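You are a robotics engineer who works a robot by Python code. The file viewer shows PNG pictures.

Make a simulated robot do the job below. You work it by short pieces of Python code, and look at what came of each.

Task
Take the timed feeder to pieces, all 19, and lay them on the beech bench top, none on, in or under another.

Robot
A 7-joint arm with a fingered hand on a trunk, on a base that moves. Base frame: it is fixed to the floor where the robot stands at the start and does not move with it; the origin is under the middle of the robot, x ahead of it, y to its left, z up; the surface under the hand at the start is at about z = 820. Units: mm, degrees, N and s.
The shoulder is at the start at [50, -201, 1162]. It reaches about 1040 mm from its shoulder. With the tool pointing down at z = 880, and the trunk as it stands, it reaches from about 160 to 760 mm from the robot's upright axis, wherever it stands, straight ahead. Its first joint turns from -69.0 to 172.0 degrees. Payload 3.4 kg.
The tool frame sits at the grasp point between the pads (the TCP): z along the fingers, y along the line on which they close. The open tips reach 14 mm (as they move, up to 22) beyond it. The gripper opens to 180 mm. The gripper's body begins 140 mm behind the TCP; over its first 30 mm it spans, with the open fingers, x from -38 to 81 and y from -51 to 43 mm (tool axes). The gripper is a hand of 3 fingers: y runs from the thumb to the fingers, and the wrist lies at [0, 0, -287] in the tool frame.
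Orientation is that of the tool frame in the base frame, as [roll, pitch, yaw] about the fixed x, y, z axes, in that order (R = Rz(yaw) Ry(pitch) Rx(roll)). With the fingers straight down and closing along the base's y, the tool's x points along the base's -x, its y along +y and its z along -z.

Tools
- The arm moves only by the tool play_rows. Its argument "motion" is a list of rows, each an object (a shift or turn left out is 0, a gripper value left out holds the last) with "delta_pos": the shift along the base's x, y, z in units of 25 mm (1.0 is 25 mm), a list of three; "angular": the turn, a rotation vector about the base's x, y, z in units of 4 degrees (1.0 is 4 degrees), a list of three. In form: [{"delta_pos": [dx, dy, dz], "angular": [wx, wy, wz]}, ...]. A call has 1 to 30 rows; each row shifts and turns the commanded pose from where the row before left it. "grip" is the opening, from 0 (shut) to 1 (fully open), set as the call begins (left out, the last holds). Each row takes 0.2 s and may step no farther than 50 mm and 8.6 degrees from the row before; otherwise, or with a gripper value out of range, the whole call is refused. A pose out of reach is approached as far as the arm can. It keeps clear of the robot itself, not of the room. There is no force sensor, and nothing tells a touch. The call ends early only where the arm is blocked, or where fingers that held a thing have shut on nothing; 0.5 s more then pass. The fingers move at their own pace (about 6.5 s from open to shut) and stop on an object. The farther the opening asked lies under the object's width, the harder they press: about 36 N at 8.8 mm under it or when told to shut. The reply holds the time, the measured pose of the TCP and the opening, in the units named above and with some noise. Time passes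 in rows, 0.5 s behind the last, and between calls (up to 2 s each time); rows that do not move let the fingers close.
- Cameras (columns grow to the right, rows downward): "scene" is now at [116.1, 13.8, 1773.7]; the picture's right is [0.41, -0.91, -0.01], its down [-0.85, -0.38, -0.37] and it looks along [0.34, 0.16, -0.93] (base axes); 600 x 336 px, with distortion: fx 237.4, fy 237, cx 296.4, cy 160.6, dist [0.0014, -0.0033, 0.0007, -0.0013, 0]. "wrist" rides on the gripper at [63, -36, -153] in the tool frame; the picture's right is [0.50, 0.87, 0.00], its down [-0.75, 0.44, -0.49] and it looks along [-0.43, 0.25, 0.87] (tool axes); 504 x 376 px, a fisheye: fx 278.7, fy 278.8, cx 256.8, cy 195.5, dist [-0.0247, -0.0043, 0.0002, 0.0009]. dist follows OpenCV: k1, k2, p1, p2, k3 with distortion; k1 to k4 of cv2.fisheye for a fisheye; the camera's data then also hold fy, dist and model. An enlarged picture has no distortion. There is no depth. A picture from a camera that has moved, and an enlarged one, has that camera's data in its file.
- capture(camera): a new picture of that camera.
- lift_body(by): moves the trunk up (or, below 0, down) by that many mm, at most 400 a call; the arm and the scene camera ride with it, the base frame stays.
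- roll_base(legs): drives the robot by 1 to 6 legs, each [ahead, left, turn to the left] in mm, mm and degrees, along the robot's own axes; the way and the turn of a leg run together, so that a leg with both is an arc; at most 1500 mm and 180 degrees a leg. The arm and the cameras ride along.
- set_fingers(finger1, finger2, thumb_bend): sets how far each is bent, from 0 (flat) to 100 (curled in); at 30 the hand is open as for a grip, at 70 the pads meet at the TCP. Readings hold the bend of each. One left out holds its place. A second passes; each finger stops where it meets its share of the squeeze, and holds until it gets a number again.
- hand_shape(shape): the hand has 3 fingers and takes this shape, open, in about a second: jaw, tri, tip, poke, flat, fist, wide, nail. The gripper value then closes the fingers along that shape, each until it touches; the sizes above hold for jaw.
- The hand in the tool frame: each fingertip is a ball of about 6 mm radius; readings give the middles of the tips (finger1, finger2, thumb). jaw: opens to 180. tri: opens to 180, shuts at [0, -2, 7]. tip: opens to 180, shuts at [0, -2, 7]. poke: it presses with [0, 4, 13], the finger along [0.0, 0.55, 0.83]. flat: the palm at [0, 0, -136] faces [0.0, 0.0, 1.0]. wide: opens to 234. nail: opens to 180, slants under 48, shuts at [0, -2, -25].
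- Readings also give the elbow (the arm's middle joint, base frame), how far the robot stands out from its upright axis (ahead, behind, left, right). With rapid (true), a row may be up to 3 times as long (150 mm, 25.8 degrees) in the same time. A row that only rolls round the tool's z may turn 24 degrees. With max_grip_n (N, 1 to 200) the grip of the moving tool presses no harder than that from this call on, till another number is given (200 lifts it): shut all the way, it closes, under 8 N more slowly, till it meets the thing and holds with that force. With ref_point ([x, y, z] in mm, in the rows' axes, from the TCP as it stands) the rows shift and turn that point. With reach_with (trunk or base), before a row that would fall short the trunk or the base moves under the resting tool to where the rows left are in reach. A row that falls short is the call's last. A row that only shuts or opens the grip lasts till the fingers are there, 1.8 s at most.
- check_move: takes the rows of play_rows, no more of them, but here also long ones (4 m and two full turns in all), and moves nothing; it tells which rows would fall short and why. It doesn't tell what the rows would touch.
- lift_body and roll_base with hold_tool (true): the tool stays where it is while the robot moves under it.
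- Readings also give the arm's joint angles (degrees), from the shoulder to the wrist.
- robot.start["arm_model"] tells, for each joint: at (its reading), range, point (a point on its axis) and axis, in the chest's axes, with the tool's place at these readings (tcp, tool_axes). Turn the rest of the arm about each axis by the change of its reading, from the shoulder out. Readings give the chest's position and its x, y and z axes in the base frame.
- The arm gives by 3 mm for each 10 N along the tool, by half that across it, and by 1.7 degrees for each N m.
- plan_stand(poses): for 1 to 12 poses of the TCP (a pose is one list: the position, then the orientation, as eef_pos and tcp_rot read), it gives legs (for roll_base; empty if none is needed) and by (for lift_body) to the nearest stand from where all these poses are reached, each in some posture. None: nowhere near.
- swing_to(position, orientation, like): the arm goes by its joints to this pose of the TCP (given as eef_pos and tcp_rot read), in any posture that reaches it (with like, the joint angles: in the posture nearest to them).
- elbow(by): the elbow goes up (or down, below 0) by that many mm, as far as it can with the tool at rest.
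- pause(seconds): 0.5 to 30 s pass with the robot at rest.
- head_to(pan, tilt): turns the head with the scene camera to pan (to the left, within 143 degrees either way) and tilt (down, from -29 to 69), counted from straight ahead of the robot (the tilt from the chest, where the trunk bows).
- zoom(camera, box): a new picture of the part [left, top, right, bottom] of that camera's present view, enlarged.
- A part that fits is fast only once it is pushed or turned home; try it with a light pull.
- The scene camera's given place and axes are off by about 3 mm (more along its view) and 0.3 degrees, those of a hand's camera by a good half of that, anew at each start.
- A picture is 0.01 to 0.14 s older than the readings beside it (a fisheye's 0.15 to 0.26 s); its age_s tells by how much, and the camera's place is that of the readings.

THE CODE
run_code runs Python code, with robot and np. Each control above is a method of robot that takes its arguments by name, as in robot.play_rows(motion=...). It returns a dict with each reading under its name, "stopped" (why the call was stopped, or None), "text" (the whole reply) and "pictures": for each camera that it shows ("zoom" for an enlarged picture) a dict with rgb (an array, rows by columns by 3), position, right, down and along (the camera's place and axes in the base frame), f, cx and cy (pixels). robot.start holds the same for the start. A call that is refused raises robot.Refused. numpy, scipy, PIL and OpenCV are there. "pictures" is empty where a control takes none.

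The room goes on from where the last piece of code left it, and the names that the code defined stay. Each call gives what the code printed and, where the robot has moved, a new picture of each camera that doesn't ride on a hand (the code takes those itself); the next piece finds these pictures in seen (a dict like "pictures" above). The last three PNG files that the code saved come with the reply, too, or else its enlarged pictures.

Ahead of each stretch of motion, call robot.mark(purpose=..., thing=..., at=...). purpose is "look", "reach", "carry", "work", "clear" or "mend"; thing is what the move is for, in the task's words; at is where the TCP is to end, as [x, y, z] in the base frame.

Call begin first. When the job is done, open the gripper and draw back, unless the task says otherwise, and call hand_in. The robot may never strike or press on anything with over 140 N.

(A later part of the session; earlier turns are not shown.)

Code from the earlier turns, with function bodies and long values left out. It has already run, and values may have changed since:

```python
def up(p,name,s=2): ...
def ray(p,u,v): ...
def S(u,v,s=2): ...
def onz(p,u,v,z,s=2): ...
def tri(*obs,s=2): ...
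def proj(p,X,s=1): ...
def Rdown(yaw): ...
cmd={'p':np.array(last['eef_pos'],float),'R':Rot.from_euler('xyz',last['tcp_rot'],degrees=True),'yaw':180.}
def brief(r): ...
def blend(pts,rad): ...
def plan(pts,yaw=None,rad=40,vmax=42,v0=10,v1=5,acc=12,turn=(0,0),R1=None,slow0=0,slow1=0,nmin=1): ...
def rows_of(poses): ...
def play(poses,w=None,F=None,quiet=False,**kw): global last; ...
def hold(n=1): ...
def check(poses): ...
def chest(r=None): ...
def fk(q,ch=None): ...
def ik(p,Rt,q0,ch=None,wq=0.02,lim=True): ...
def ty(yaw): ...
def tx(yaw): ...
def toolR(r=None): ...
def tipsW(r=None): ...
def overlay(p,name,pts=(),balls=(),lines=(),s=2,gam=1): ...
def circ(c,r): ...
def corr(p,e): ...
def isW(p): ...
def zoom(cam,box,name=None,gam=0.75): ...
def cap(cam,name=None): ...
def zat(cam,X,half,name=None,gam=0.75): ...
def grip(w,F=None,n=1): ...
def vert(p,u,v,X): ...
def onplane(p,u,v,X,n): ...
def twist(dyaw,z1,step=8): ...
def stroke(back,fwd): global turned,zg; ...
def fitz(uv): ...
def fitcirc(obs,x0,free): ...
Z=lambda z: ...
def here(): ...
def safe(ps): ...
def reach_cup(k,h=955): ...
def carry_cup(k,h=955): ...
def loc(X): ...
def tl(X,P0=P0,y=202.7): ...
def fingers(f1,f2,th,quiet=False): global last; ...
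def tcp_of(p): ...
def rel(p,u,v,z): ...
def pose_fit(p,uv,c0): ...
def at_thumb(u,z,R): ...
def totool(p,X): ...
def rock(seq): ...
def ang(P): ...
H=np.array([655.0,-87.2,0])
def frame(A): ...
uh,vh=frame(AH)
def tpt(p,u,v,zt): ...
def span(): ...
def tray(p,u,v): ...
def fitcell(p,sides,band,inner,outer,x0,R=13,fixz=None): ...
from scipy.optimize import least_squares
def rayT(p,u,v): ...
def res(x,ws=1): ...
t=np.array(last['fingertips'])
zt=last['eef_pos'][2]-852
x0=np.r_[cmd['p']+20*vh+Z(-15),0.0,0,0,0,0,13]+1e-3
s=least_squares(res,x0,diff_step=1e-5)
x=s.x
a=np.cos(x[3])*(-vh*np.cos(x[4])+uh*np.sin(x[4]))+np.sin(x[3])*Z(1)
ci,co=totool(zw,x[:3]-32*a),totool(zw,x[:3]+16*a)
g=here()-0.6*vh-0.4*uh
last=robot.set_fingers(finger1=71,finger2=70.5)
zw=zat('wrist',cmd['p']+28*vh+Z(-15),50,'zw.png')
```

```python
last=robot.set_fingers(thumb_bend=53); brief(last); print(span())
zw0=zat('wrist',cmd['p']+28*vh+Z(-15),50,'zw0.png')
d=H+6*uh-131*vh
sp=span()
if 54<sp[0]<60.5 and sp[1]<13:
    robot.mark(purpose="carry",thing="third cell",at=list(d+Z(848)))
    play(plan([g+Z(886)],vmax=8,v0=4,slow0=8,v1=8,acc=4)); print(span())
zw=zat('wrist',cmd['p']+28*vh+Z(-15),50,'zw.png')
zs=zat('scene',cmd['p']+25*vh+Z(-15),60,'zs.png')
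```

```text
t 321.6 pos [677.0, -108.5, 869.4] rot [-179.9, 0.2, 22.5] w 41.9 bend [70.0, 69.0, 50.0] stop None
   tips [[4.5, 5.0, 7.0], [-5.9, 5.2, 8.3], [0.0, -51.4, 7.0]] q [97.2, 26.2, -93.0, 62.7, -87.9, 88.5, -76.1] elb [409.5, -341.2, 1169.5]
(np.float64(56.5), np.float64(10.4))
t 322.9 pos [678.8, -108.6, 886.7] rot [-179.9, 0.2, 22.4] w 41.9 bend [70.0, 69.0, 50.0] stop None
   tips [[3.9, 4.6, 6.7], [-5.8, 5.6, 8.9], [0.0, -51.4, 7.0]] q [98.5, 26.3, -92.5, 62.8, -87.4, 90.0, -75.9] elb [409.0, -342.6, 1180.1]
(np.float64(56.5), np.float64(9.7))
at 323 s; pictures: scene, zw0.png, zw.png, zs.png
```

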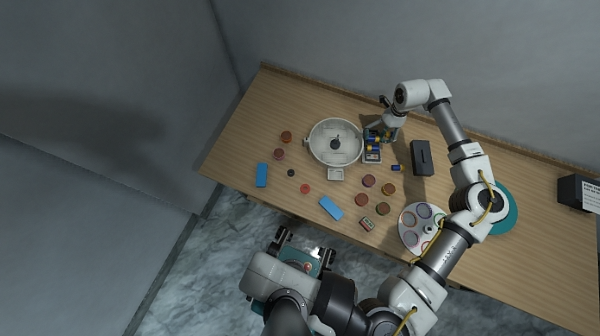

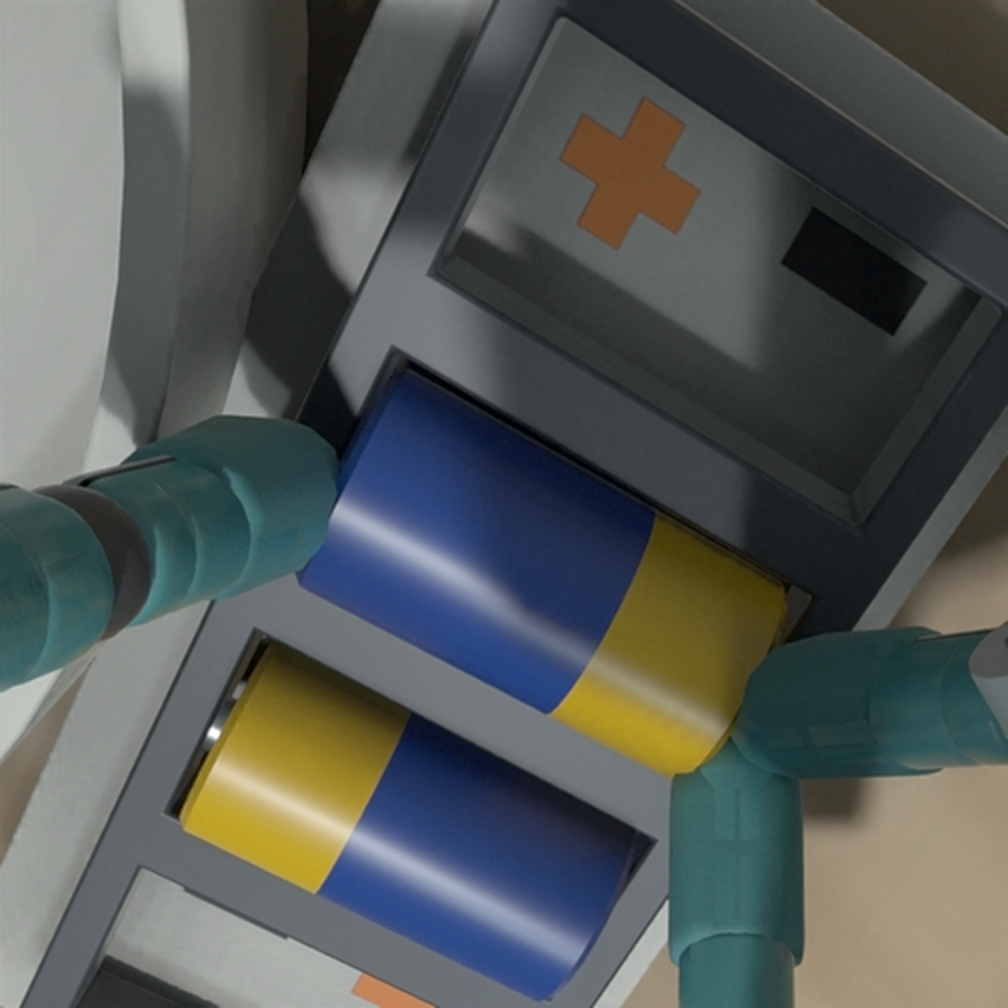

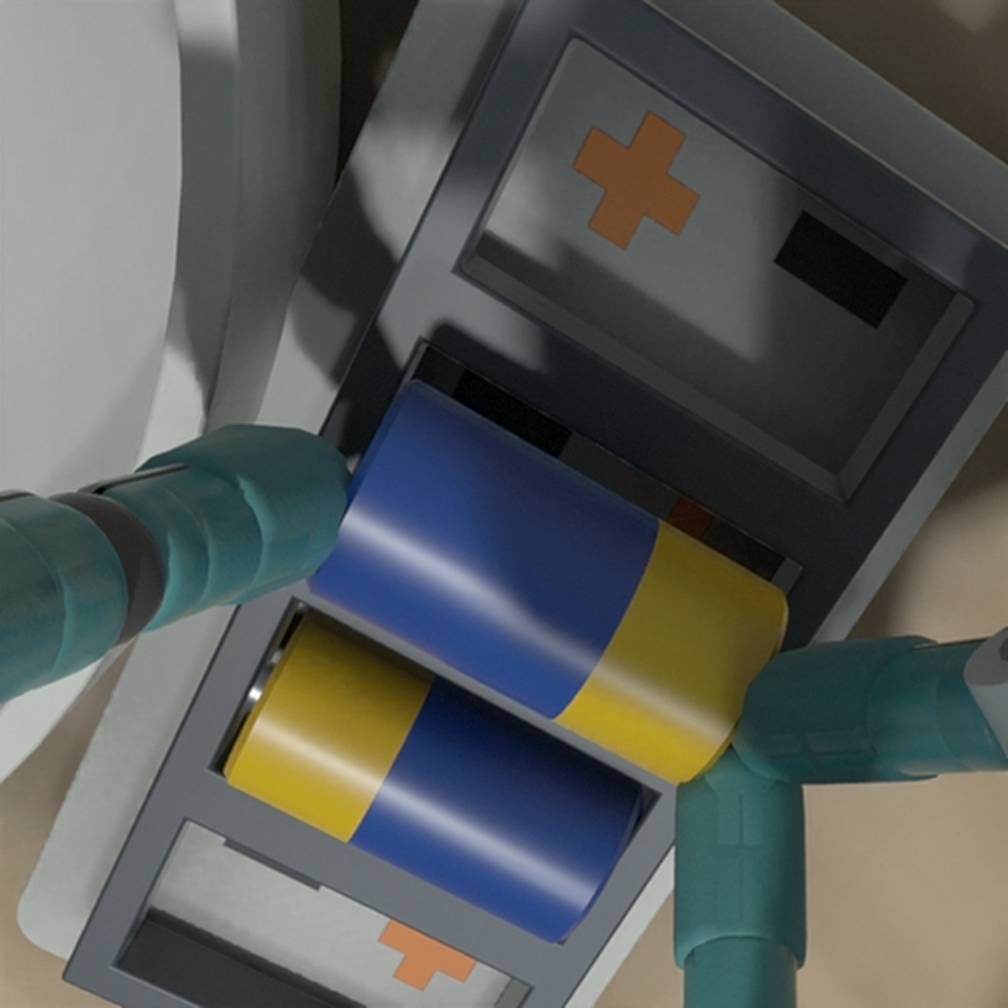

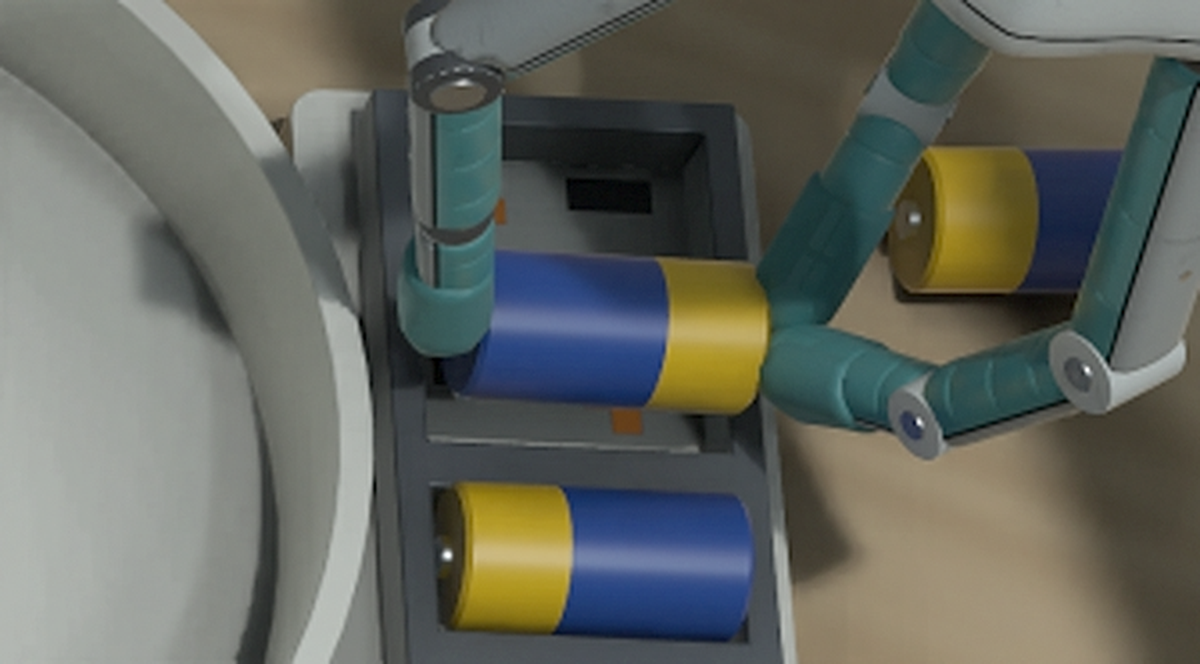

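```python
zt=last['eef_pos'][2]-852
P=np.array([tpt(zw,*uv,zt)[:2] for uv in [(293,595),(663,794),(562,946),(208,768)]]); print(np.round(P,1).tolist(),P.mean(0))
g3=g.copy(); pc2=P.mean(0)
silw=[(430,386),(545,452),(661,520),(770,585),(320,594),(440,657),(553,718),(668,777)]
sils=[(510,253),(590,255),(660,258),(745,262),(480,398),(570,403),(648,408),(735,413)]
ringw=[(661,521),(643,570),(615,627),(584,683),(555,717)]
rings=[(662,265),(668,330),(650,400)]
x0=np.r_[cmd['p']+20*vh+Z(-15),0.0,0,0,0,0,13]+1e-3
s=least_squares(res,x0,diff_step=1e-5); x=s.x
a=np.cos(x[3])*(-vh*np.cos(x[4])+uh*np.sin(x[4]))+np.sin(x[3])*Z(1)
print(x,np.degrees(x[3:5]),np.abs(s.fun).max())
ci,co=totool(zw,x[:3]-32*a),totool(zw,x[:3]+16*a); print(ci,co)
zp=849.0
robot.mark(purpose="carry",thing="third cell",at=list(d+Z(zp)))
ps=safe(plan([g+Z(899),d+Z(895),d+Z(zp)],rad=[9,32],vmax=22,acc=6,v0=7,slow1=7,v1=3))
play(ps); print(span())
zw=zat('wrist',cmd['p']+25*vh+Z(-15),60,'zw.png')
zs=zat('scene',cmd['p']+25*vh+Z(-15),60,'zs.png')
```

```text
[[-22.7, -51.7], [-23.7, 2.3], [-52.0, 1.7], [-50.9, -52.2]] [-37.3 -25. ]
[671.3 -91.2 868.8  -0.   -0.   -4.1  -0.6  -1.   12.8] [-0.8 -0.9] 0.45001260299453705
[  1.1 -50.5  16.5] [ 0.2 -2.5 17.3]
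t 325.5 pos [707.0, -208.4, 849.2] rot [-180.0, 0.2, 22.4] w 41.9 bend [70.0, 69.0, 50.0] stop None
   tips [[3.9, 4.6, 6.7], [-5.8, 5.6, 8.9], [0.0, -51.4, 7.0]] q [95.4, 32.1, -92.7, 56.0, -88.9, 87.4, -88.5] elb [392.1, -378.8, 1154.7]
(np.float64(56.5), np.float64(9.7))
at 326 s; pictures: scene, zw.png, zs.png
```

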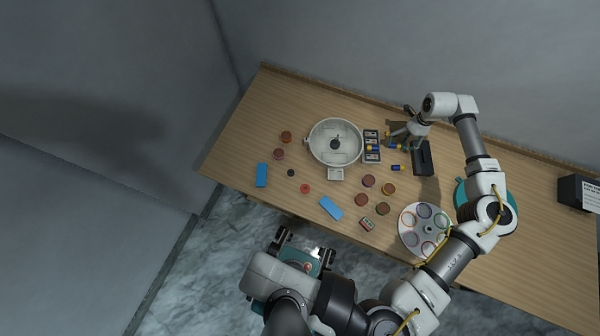

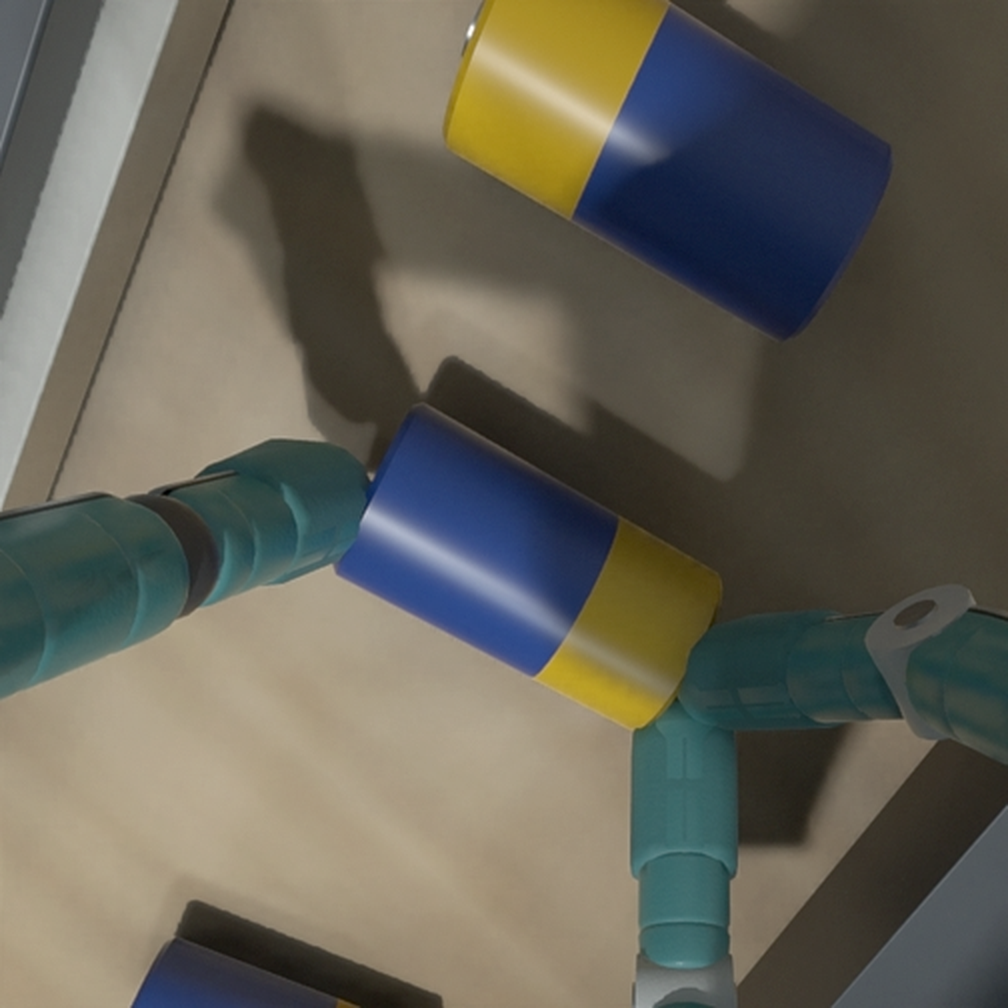

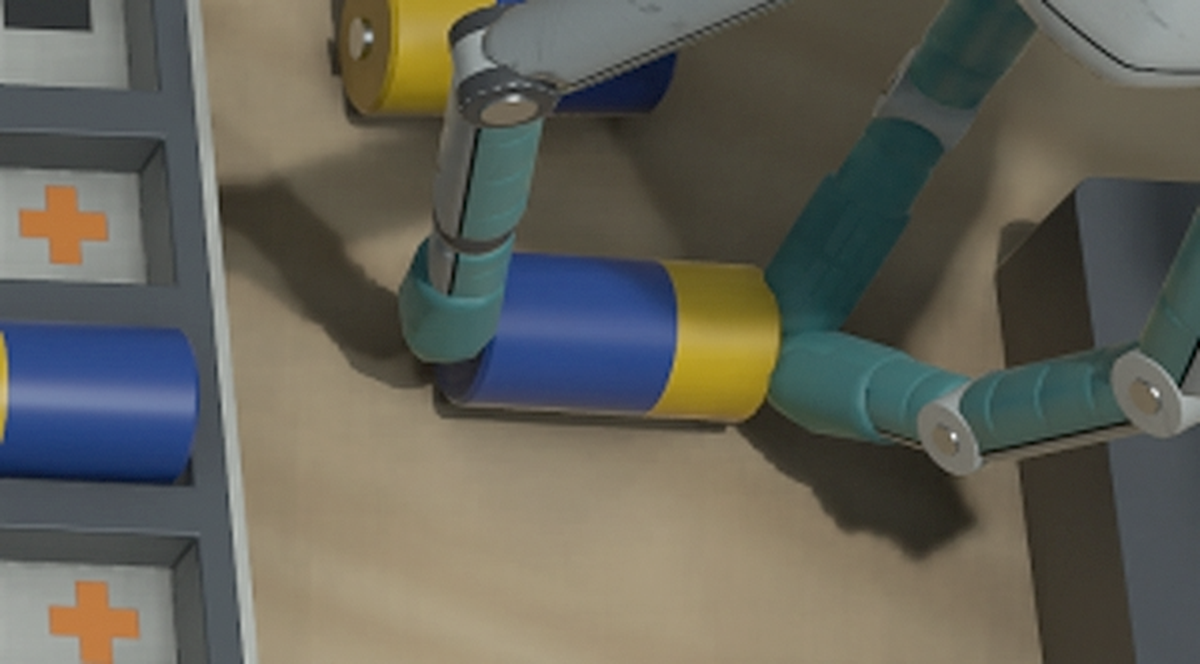

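```python
robot.mark(purpose="clear",thing="third cell",at=list(d+Z(880)))
fingers(65,65,46); print(span())
zw0=zat('wrist',cmd['p']+25*vh+Z(-15),60,'zw0.png')
assert span()[0]>67 and span()[1]>27
g=g3+pc2[0]*uh+0.8*uh-(pc2[1]+28)*vh
robot.mark(purpose="reach",thing="last cell",at=list(g+Z(867.5)))
ps=safe(plan([d+Z(896),g+Z(896),g+Z(885)],rad=[24,10],vmax=26,acc=8,v0=6,slow0=6,v1=6))
play(ps)
zw=zat('wrist',cmd['p']+32*vh+Z(-30),55,'zw.png')
zs=zat('scene',cmd['p']-20*vh+Z(-25),95,'zs.png')
```

```text
t 326.5 pos [706.9, -208.2, 849.3] rot [-179.9, 0.2, 22.4] w 57.0 bend [65.0, 65.0, 46.0] stop None
   tips [[15.0, 8.4, 6.5], [-15.2, 9.0, 8.0], [0.3, -61.3, 7.1]] q [95.4, 32.1, -92.7, 56.0, -88.9, 87.4, -88.5] elb [392.7, -377.8, 1158.9]
(np.float64(70.0), np.float64(30.2))
t 328.8 pos [646.1, -125.1, 886.0] rot [-180.0, 0.2, 22.4] w 56.7 bend [65.0, 65.0, 46.0] stop None
   tips [[15.0, 8.4, 6.5], [-15.0, 9.2, 7.5], [0.3, -61.3, 7.1]] q [98.1, 31.7, -91.3, 72.1, -88.4, 90.6, -72.0] elb [395.7, -377.5, 1174.4]
at 329 s; pictures: scene, zw0.png, zw.png, zs.png
```

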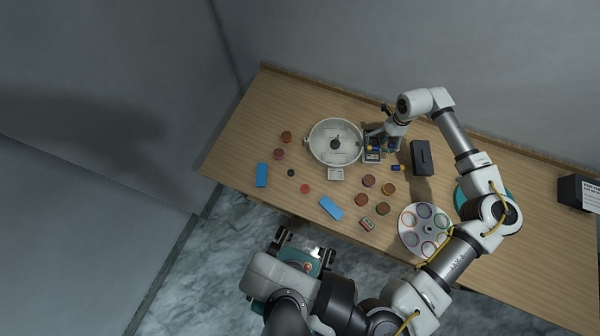

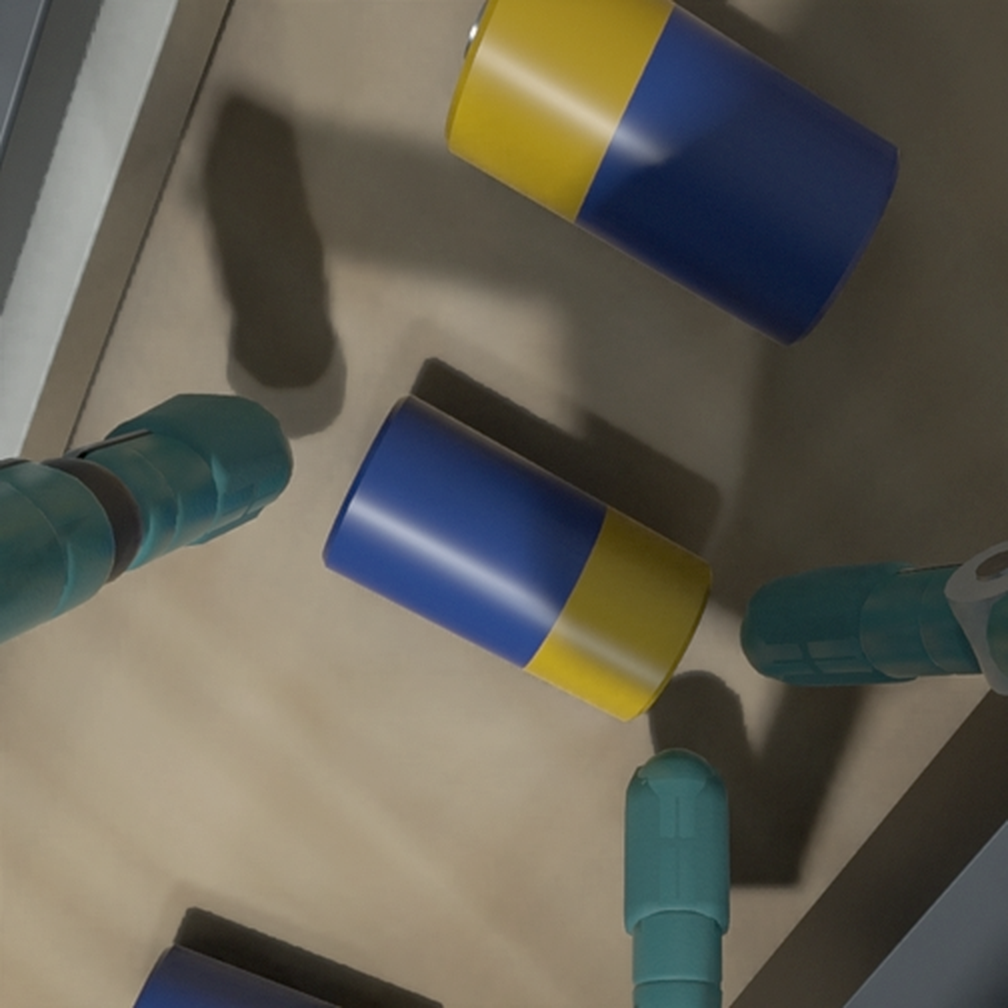

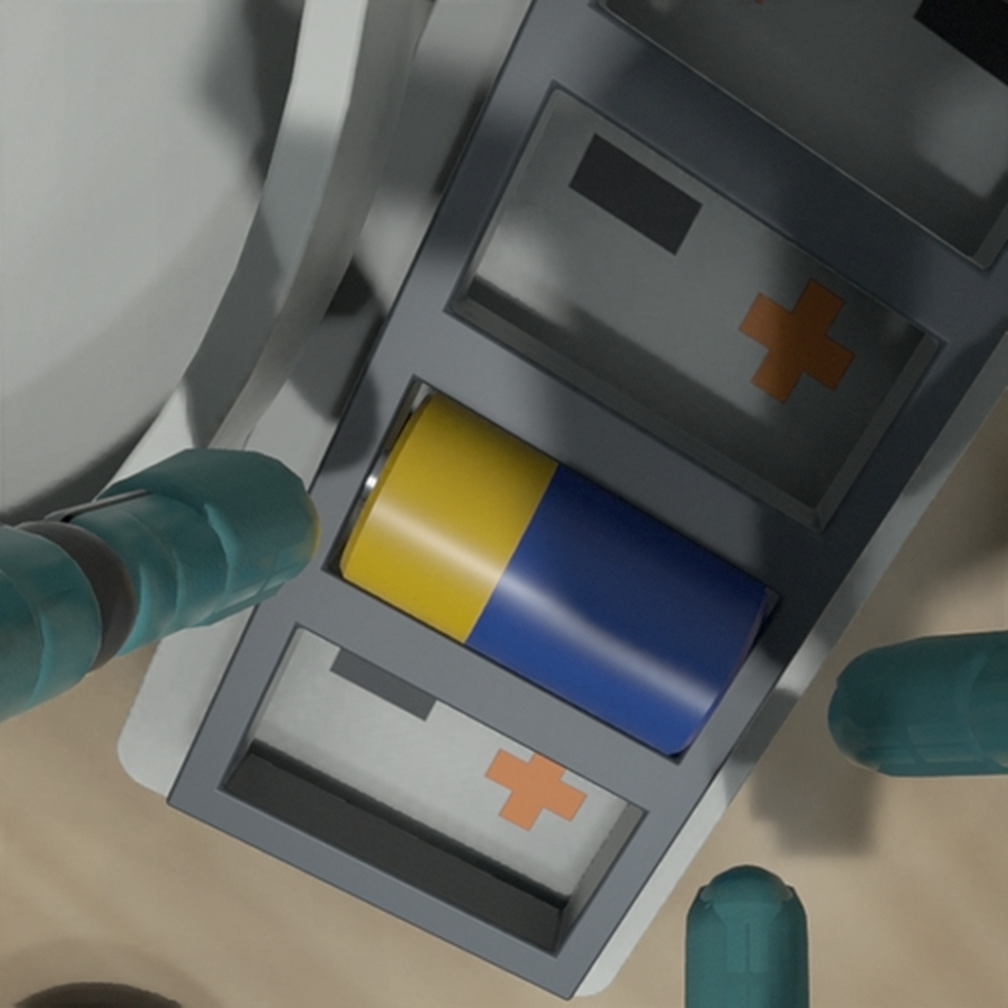

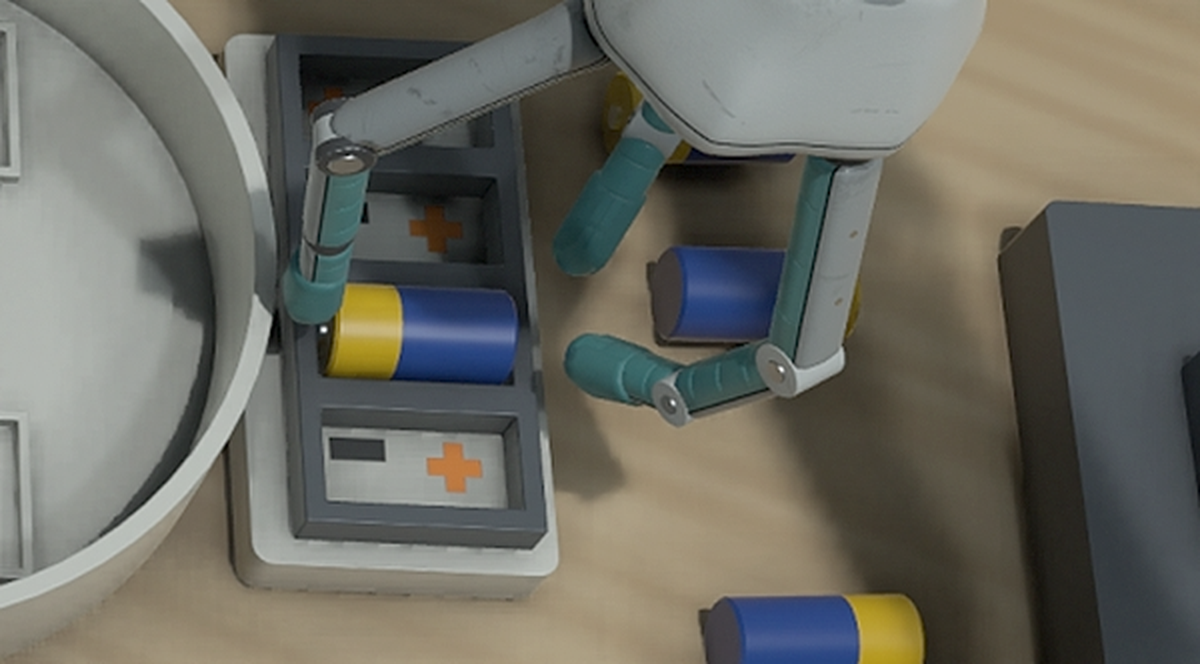

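```python
zt=last['eef_pos'][2]-852
for nm,uvs in [('c3',[(554,80),(946,343),(822,532),(443,310)]),('c2',[(414,375),(782,596),(680,762),(320,569)]),('c1',[(296,624),(648,810),(556,957),(217,791)])]:
    P=np.array([tpt(zw,*uv,zt)[:2] for uv in uvs]); print(nm,np.round(P,1).tolist(),P.mean(0))
print('c2 ends',[np.round(tpt(zw,*uv,zt+dz)[:2],1).tolist() for uv,dz in [((432,395),4),((341,572),-4),((767,588),4),((678,756),-4)]])
print('wall',[np.round(tpt(zw,*uv,last['eef_pos'][2]-867)[:2],1).tolist() for uv in [(364,0),(350,100),(323,200),(285,300),(240,395),(212,440)]])
```

```text
c3 [[50.6, -55.5], [49.6, -3.2], [23.3, -4.1], [23.2, -56.1]] [ 36.7 -29.7]
c2 [[14.8, -56.1], [13.7, -4.2], [-12.9, -4.2], [-12.7, -56.8]] [  0.7 -30.3]
c1 [[-21.0, -56.7], [-21.4, -4.6], [-48.9, -4.9], [-48.6, -57.1]] [-35.  -30.8]
c2 ends [[12.8, -53.6], [-10.2, -54.0], [12.7, -5.7], [-10.7, -5.6]]
wall [[48.2, -73.4], [39.5, -71.2], [29.6, -70.0], [18.6, -69.8], [6.9, -70.5], [0.8, -71.5]]
at 329 s; pictures: none, as the robot has not moved
```

```python
g=here()+1.8*vh+1.2*uh
robot.mark(purpose="reach",thing="last cell",at=list(g+Z(867.2)))
play(plan([g+Z(879),g+Z(867.2)],rad=[3],vmax=7,v0=7,v1=3,slow1=8,acc=4),F=15)
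zw0=zat('wrist',cmd['p']+28*vh+Z(-15),50,'zw0.png')
t=np.array(last['fingertips'])
if t[:,2].min()>6 and abs(t[2,1]+61.3)<1.5:
    last=robot.set_fingers(finger1=71,finger2=71); brief(last); print(span())
zw=zat('wrist',cmd['p']+28*vh+Z(-15),50,'zw.png')
zs=zat('scene',cmd['p']+25*vh+Z(-15),60,'zs.png')
```

```text
t 330.3 pos [645.8, -123.1, 868.8] rot [-179.9, 0.2, 22.4] w 56.1 bend [65.0, 65.0, 46.0] stop None
   tips [[15.0, 8.4, 6.5], [-15.0, 9.2, 7.5], [-0.1, -59.9, 6.4]] q [97.5, 31.6, -93.3, 72.2, -88.1, 88.2, -71.9] elb [392.4, -374.7, 1169.8]
t 331.2 pos [646.4, -124.1, 867.2] rot [-180.0, 0.2, 22.3] w 51.0 bend [68.0, 68.0, 48.0] stop None
   tips [[8.6, 5.3, 7.3], [-8.9, 5.9, 6.6], [0.6, -59.3, 5.7]] q [97.5, 31.6, -93.4, 72.1, -88.2, 88.3, -71.9] elb [392.4, -374.7, 1169.8]
(np.float64(64.89999999999999), np.float64(17.5))
at 331 s; pictures: scene, zw0.png, zw.png, zs.png
```

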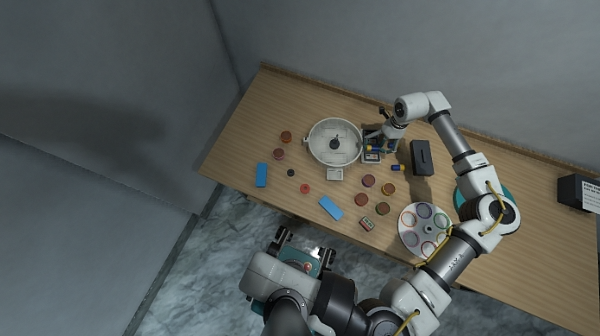

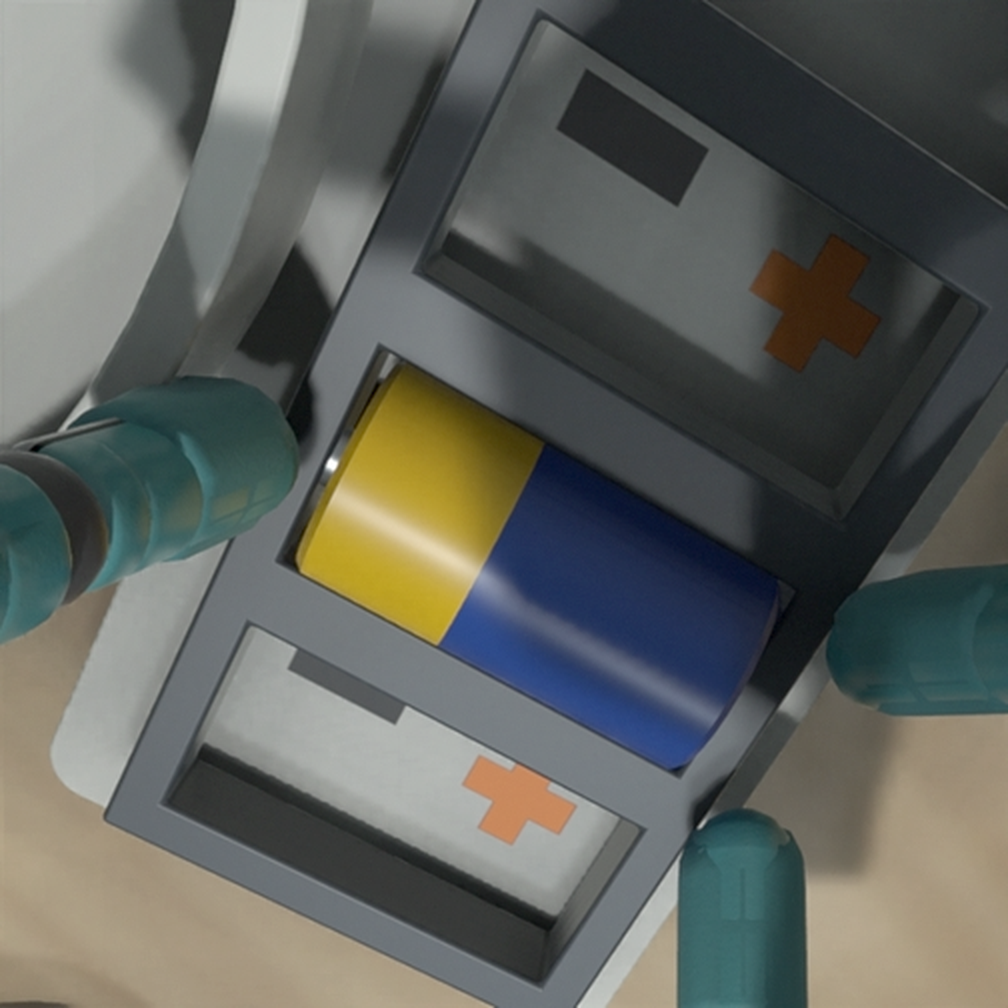

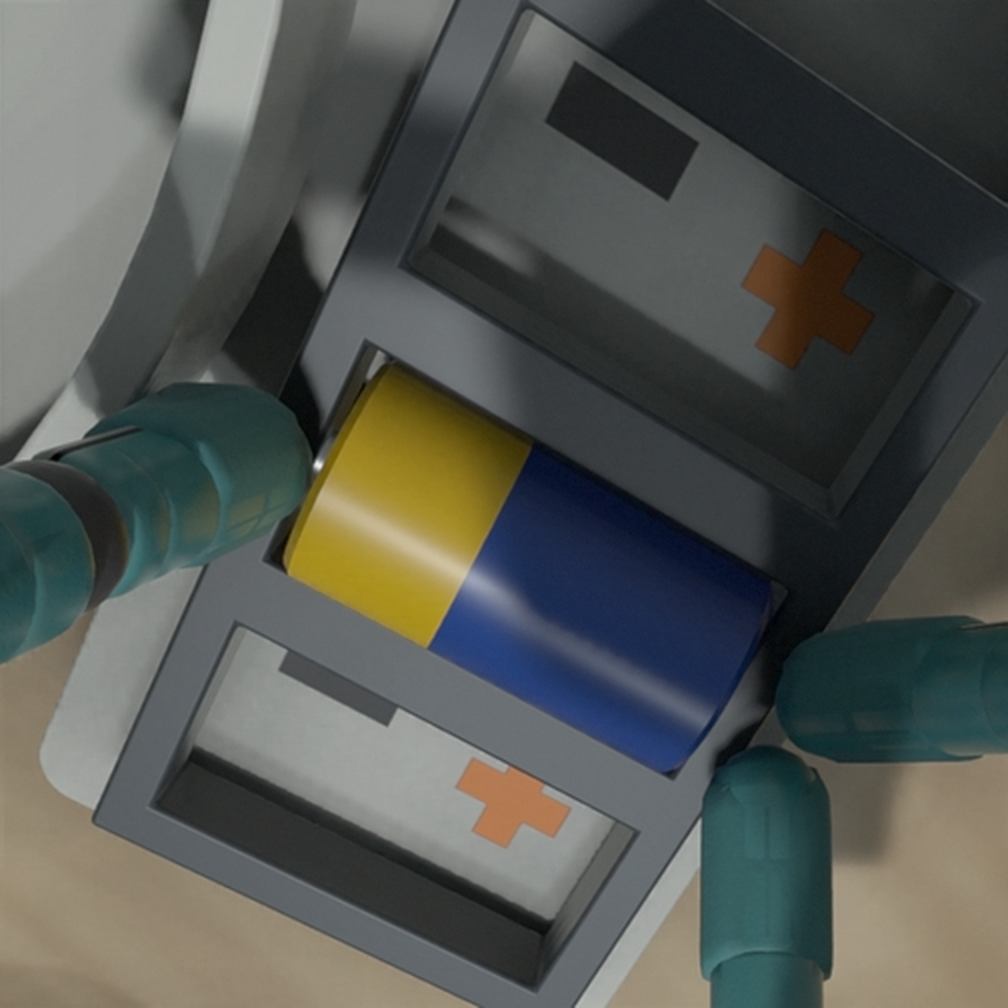

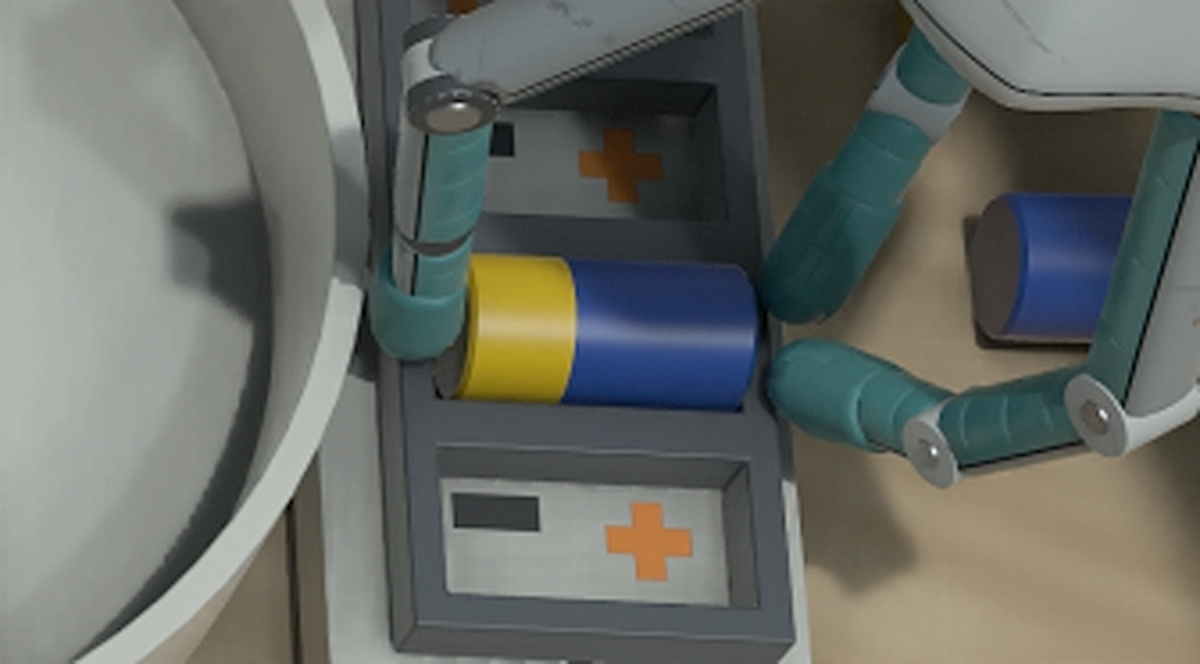

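```python
g=here()+0.9*vh
robot.mark(purpose="mend",thing="last cell",at=list(g+Z(869.3)))
play(plan([g+Z(869.3)],vmax=3,v0=3,v1=3))
if span()[1]>11.5:
    last=robot.set_fingers(finger1=71,finger2=71); brief(last); print(span())
zw=zat('wrist',cmd['p']+28*vh+Z(-15),50,'zw.png')
zs=zat('scene',cmd['p']+25*vh+Z(-15),60,'zs.png')
```

```text
t 331.8 pos [647.0, -125.1, 869.2] rot [179.9, 0.3, 22.3] w 52.1 bend [67.0, 67.0, 48.0] stop None
   tips [[11.7, 6.0, 8.1], [-10.7, 5.4, 8.7], [0.6, -59.3, 5.7]] q [97.7, 31.5, -93.4, 72.1, -88.2, 88.4, -71.8] elb [399.6, -375.0, 1169.4]
t 332.6 pos [646.8, -121.1, 869.2] rot [-179.9, 0.2, 22.4] w 47.9 bend [70.0, 70.0, 46.0] stop None
   tips [[5.1, 2.5, 6.1], [-5.1, 2.1, 5.9], [0.1, -60.3, 7.2]] q [97.7, 31.4, -93.3, 72.2, -88.0, 88.4, -71.8] elb [394.9, -372.3, 1173.4]
(np.float64(62.599999999999994), np.float64(10.2))
at 333 s; pictures: scene, zw.png, zs.png
```

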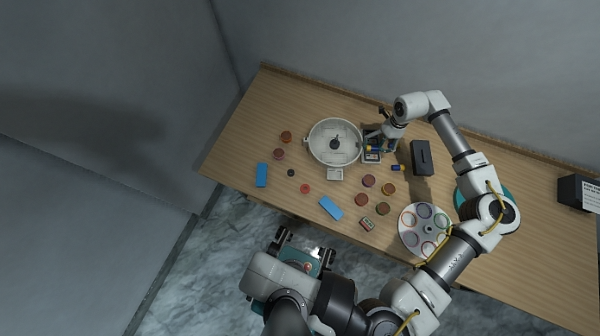

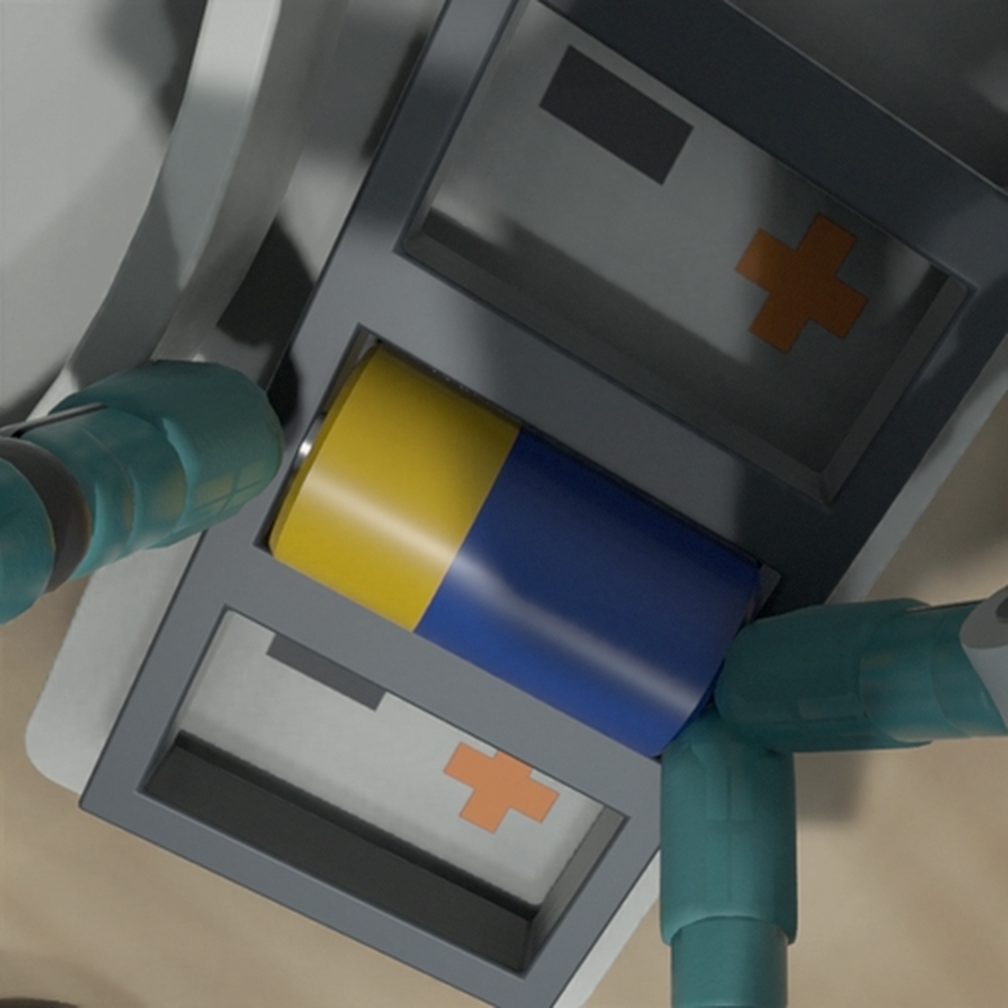

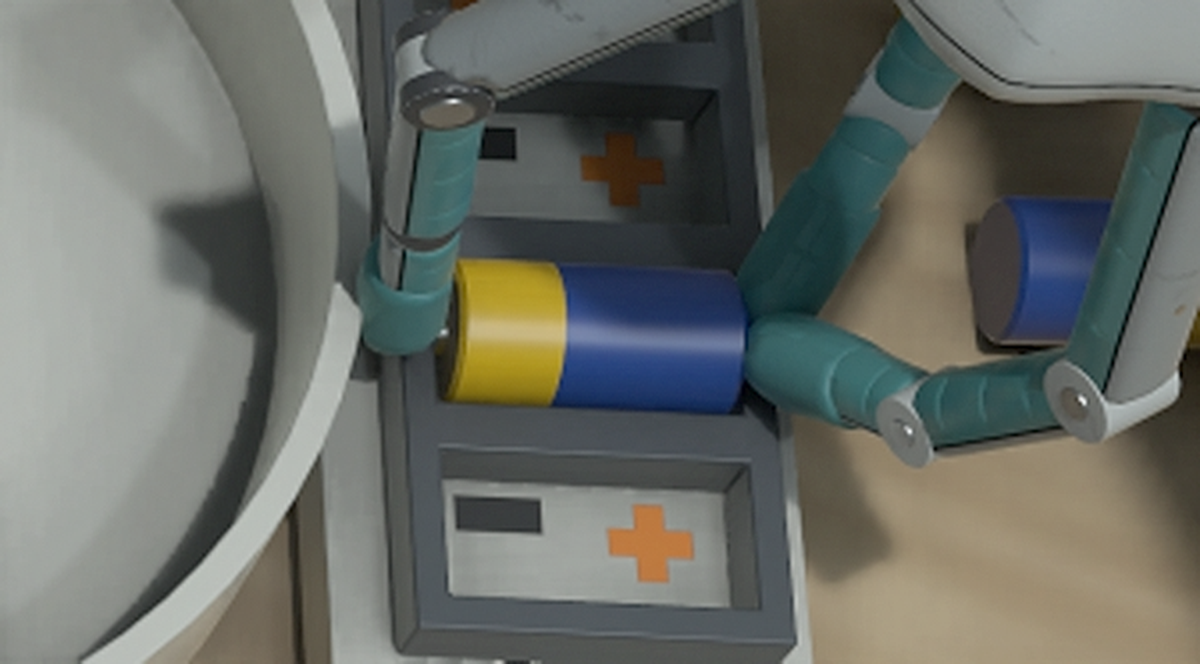

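```python
zt=last['eef_pos'][2]-852
for nm,uvs in [('c2',[(360,323),(783,571),(252,546)]),('c1',[(226,606),(630,817),(524,977),(136,792)])]:
    P=np.array([tpt(zw,*uv,zt)[:2] for uv in uvs]); print(nm,np.round(P,1).tolist(),P.mean(0))
silw=[(395,350),(520,425),(630,490),(745,560),(283,565),(414,632),(530,693),(645,753)]
sils=[(480,260),(558,263),(650,267),(725,271),(470,402),(555,405),(650,409),(725,412)]
ringw=[(521,426),(497,476),(468,533),(438,590),(415,631)]
rings=[(559,268),(566,330),(554,400)]
x0=np.r_[cmd['p']+36*vh+Z(-15),0.0,0,0,0,0,13]+1e-3
s=least_squares(res,x0,diff_step=1e-5); x=s.x
a=np.cos(x[3])*(-vh*np.cos(x[4])+uh*np.sin(x[4]))+np.sin(x[3])*Z(1)
print(x,np.degrees(x[3:5]),np.abs(s.fun).max())
ci,co=totool(zw,x[:3]-16*a),totool(zw,x[:3]+32*a); print(ci,co)
```

```text
c2 [[14.0, -54.5], [13.1, -2.5], [-14.1, -55.2]] [  4.4 -37.4]
c1 [[-22.2, -55.1], [-22.9, -2.3], [-50.4, -3.0], [-50.0, -55.7]] [-36.4 -29. ]
[633.4 -87.9 853.5   0.   -0.   -3.2   1.4   2.3  12.7] [ 0.  -0.7] 1.0183521893630303
[  0.1 -51.3  16.4] [-0.6 -3.3 16.5]
at 333 s; pictures: none, as the robot has not moved
```

```python
g=here()+1.0*vh
robot.mark(purpose="reach",thing="last cell",at=list(g+Z(867.6)))
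play(plan([g+Z(867.6)],vmax=3,v0=3,v1=3))
last=robot.set_fingers(thumb_bend=53); brief(last); print(span())
zw0=zat('wrist',cmd['p']+28*vh+Z(-15),50,'zw0.png')
d=H-46*uh-131*vh
sp=span()
if 54<sp[0]<59.8 and sp[1]<13:
    robot.mark(purpose="carry",thing="last cell",at=list(d+Z(848.5)))
    play(plan([g+Z(886)],vmax=8,v0=4,slow0=8,v1=8,acc=4)); print(span())
zw=zat('wrist',cmd['p']+28*vh+Z(-15),50,'zw.png')
zs=zat('scene',cmd['p']+25*vh+Z(-15),60,'zs.png')
```

```text
t 333.4 pos [646.3, -121.6, 867.9] rot [-179.9, 0.2, 22.4] w 47.9 bend [71.0, 70.0, 46.0] stop None
   tips [[4.0, 2.3, 6.4], [-6.1, 2.5, 5.4], [0.1, -60.3, 7.2]] q [97.5, 31.5, -93.3, 72.3, -88.1, 88.3, -71.7] elb [395.2, -372.7, 1170.8]
t 334.5 pos [645.6, -121.4, 868.6] rot [-179.9, 0.2, 22.5] w 42.9 bend [70.0, 70.0, 49.0] stop None
   tips [[5.1, 4.9, 6.7], [-4.7, 4.0, 5.8], [0.0, -52.6, 7.0]] q [97.5, 31.5, -93.3, 72.2, -88.0, 88.3, -71.8] elb [394.4, -373.4, 1169.8]
(np.float64(57.050000000000004), np.float64(9.8))
t 335.8 pos [645.6, -122.5, 885.5] rot [-179.9, 0.2, 22.4] w 42.9 bend [70.0, 70.0, 49.0] stop None
   tips [[5.1, 4.9, 6.7], [-4.9, 3.2, 7.1], [0.0, -52.6, 7.0]] q [98.8, 31.6, -92.7, 72.3, -87.4, 89.8, -71.8] elb [396.9, -375.9, 1179.1]
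(np.float64(56.650000000000006), np.float64(10.0))
at 336 s; pictures: scene, zw0.png, zw.png, zs.png
```

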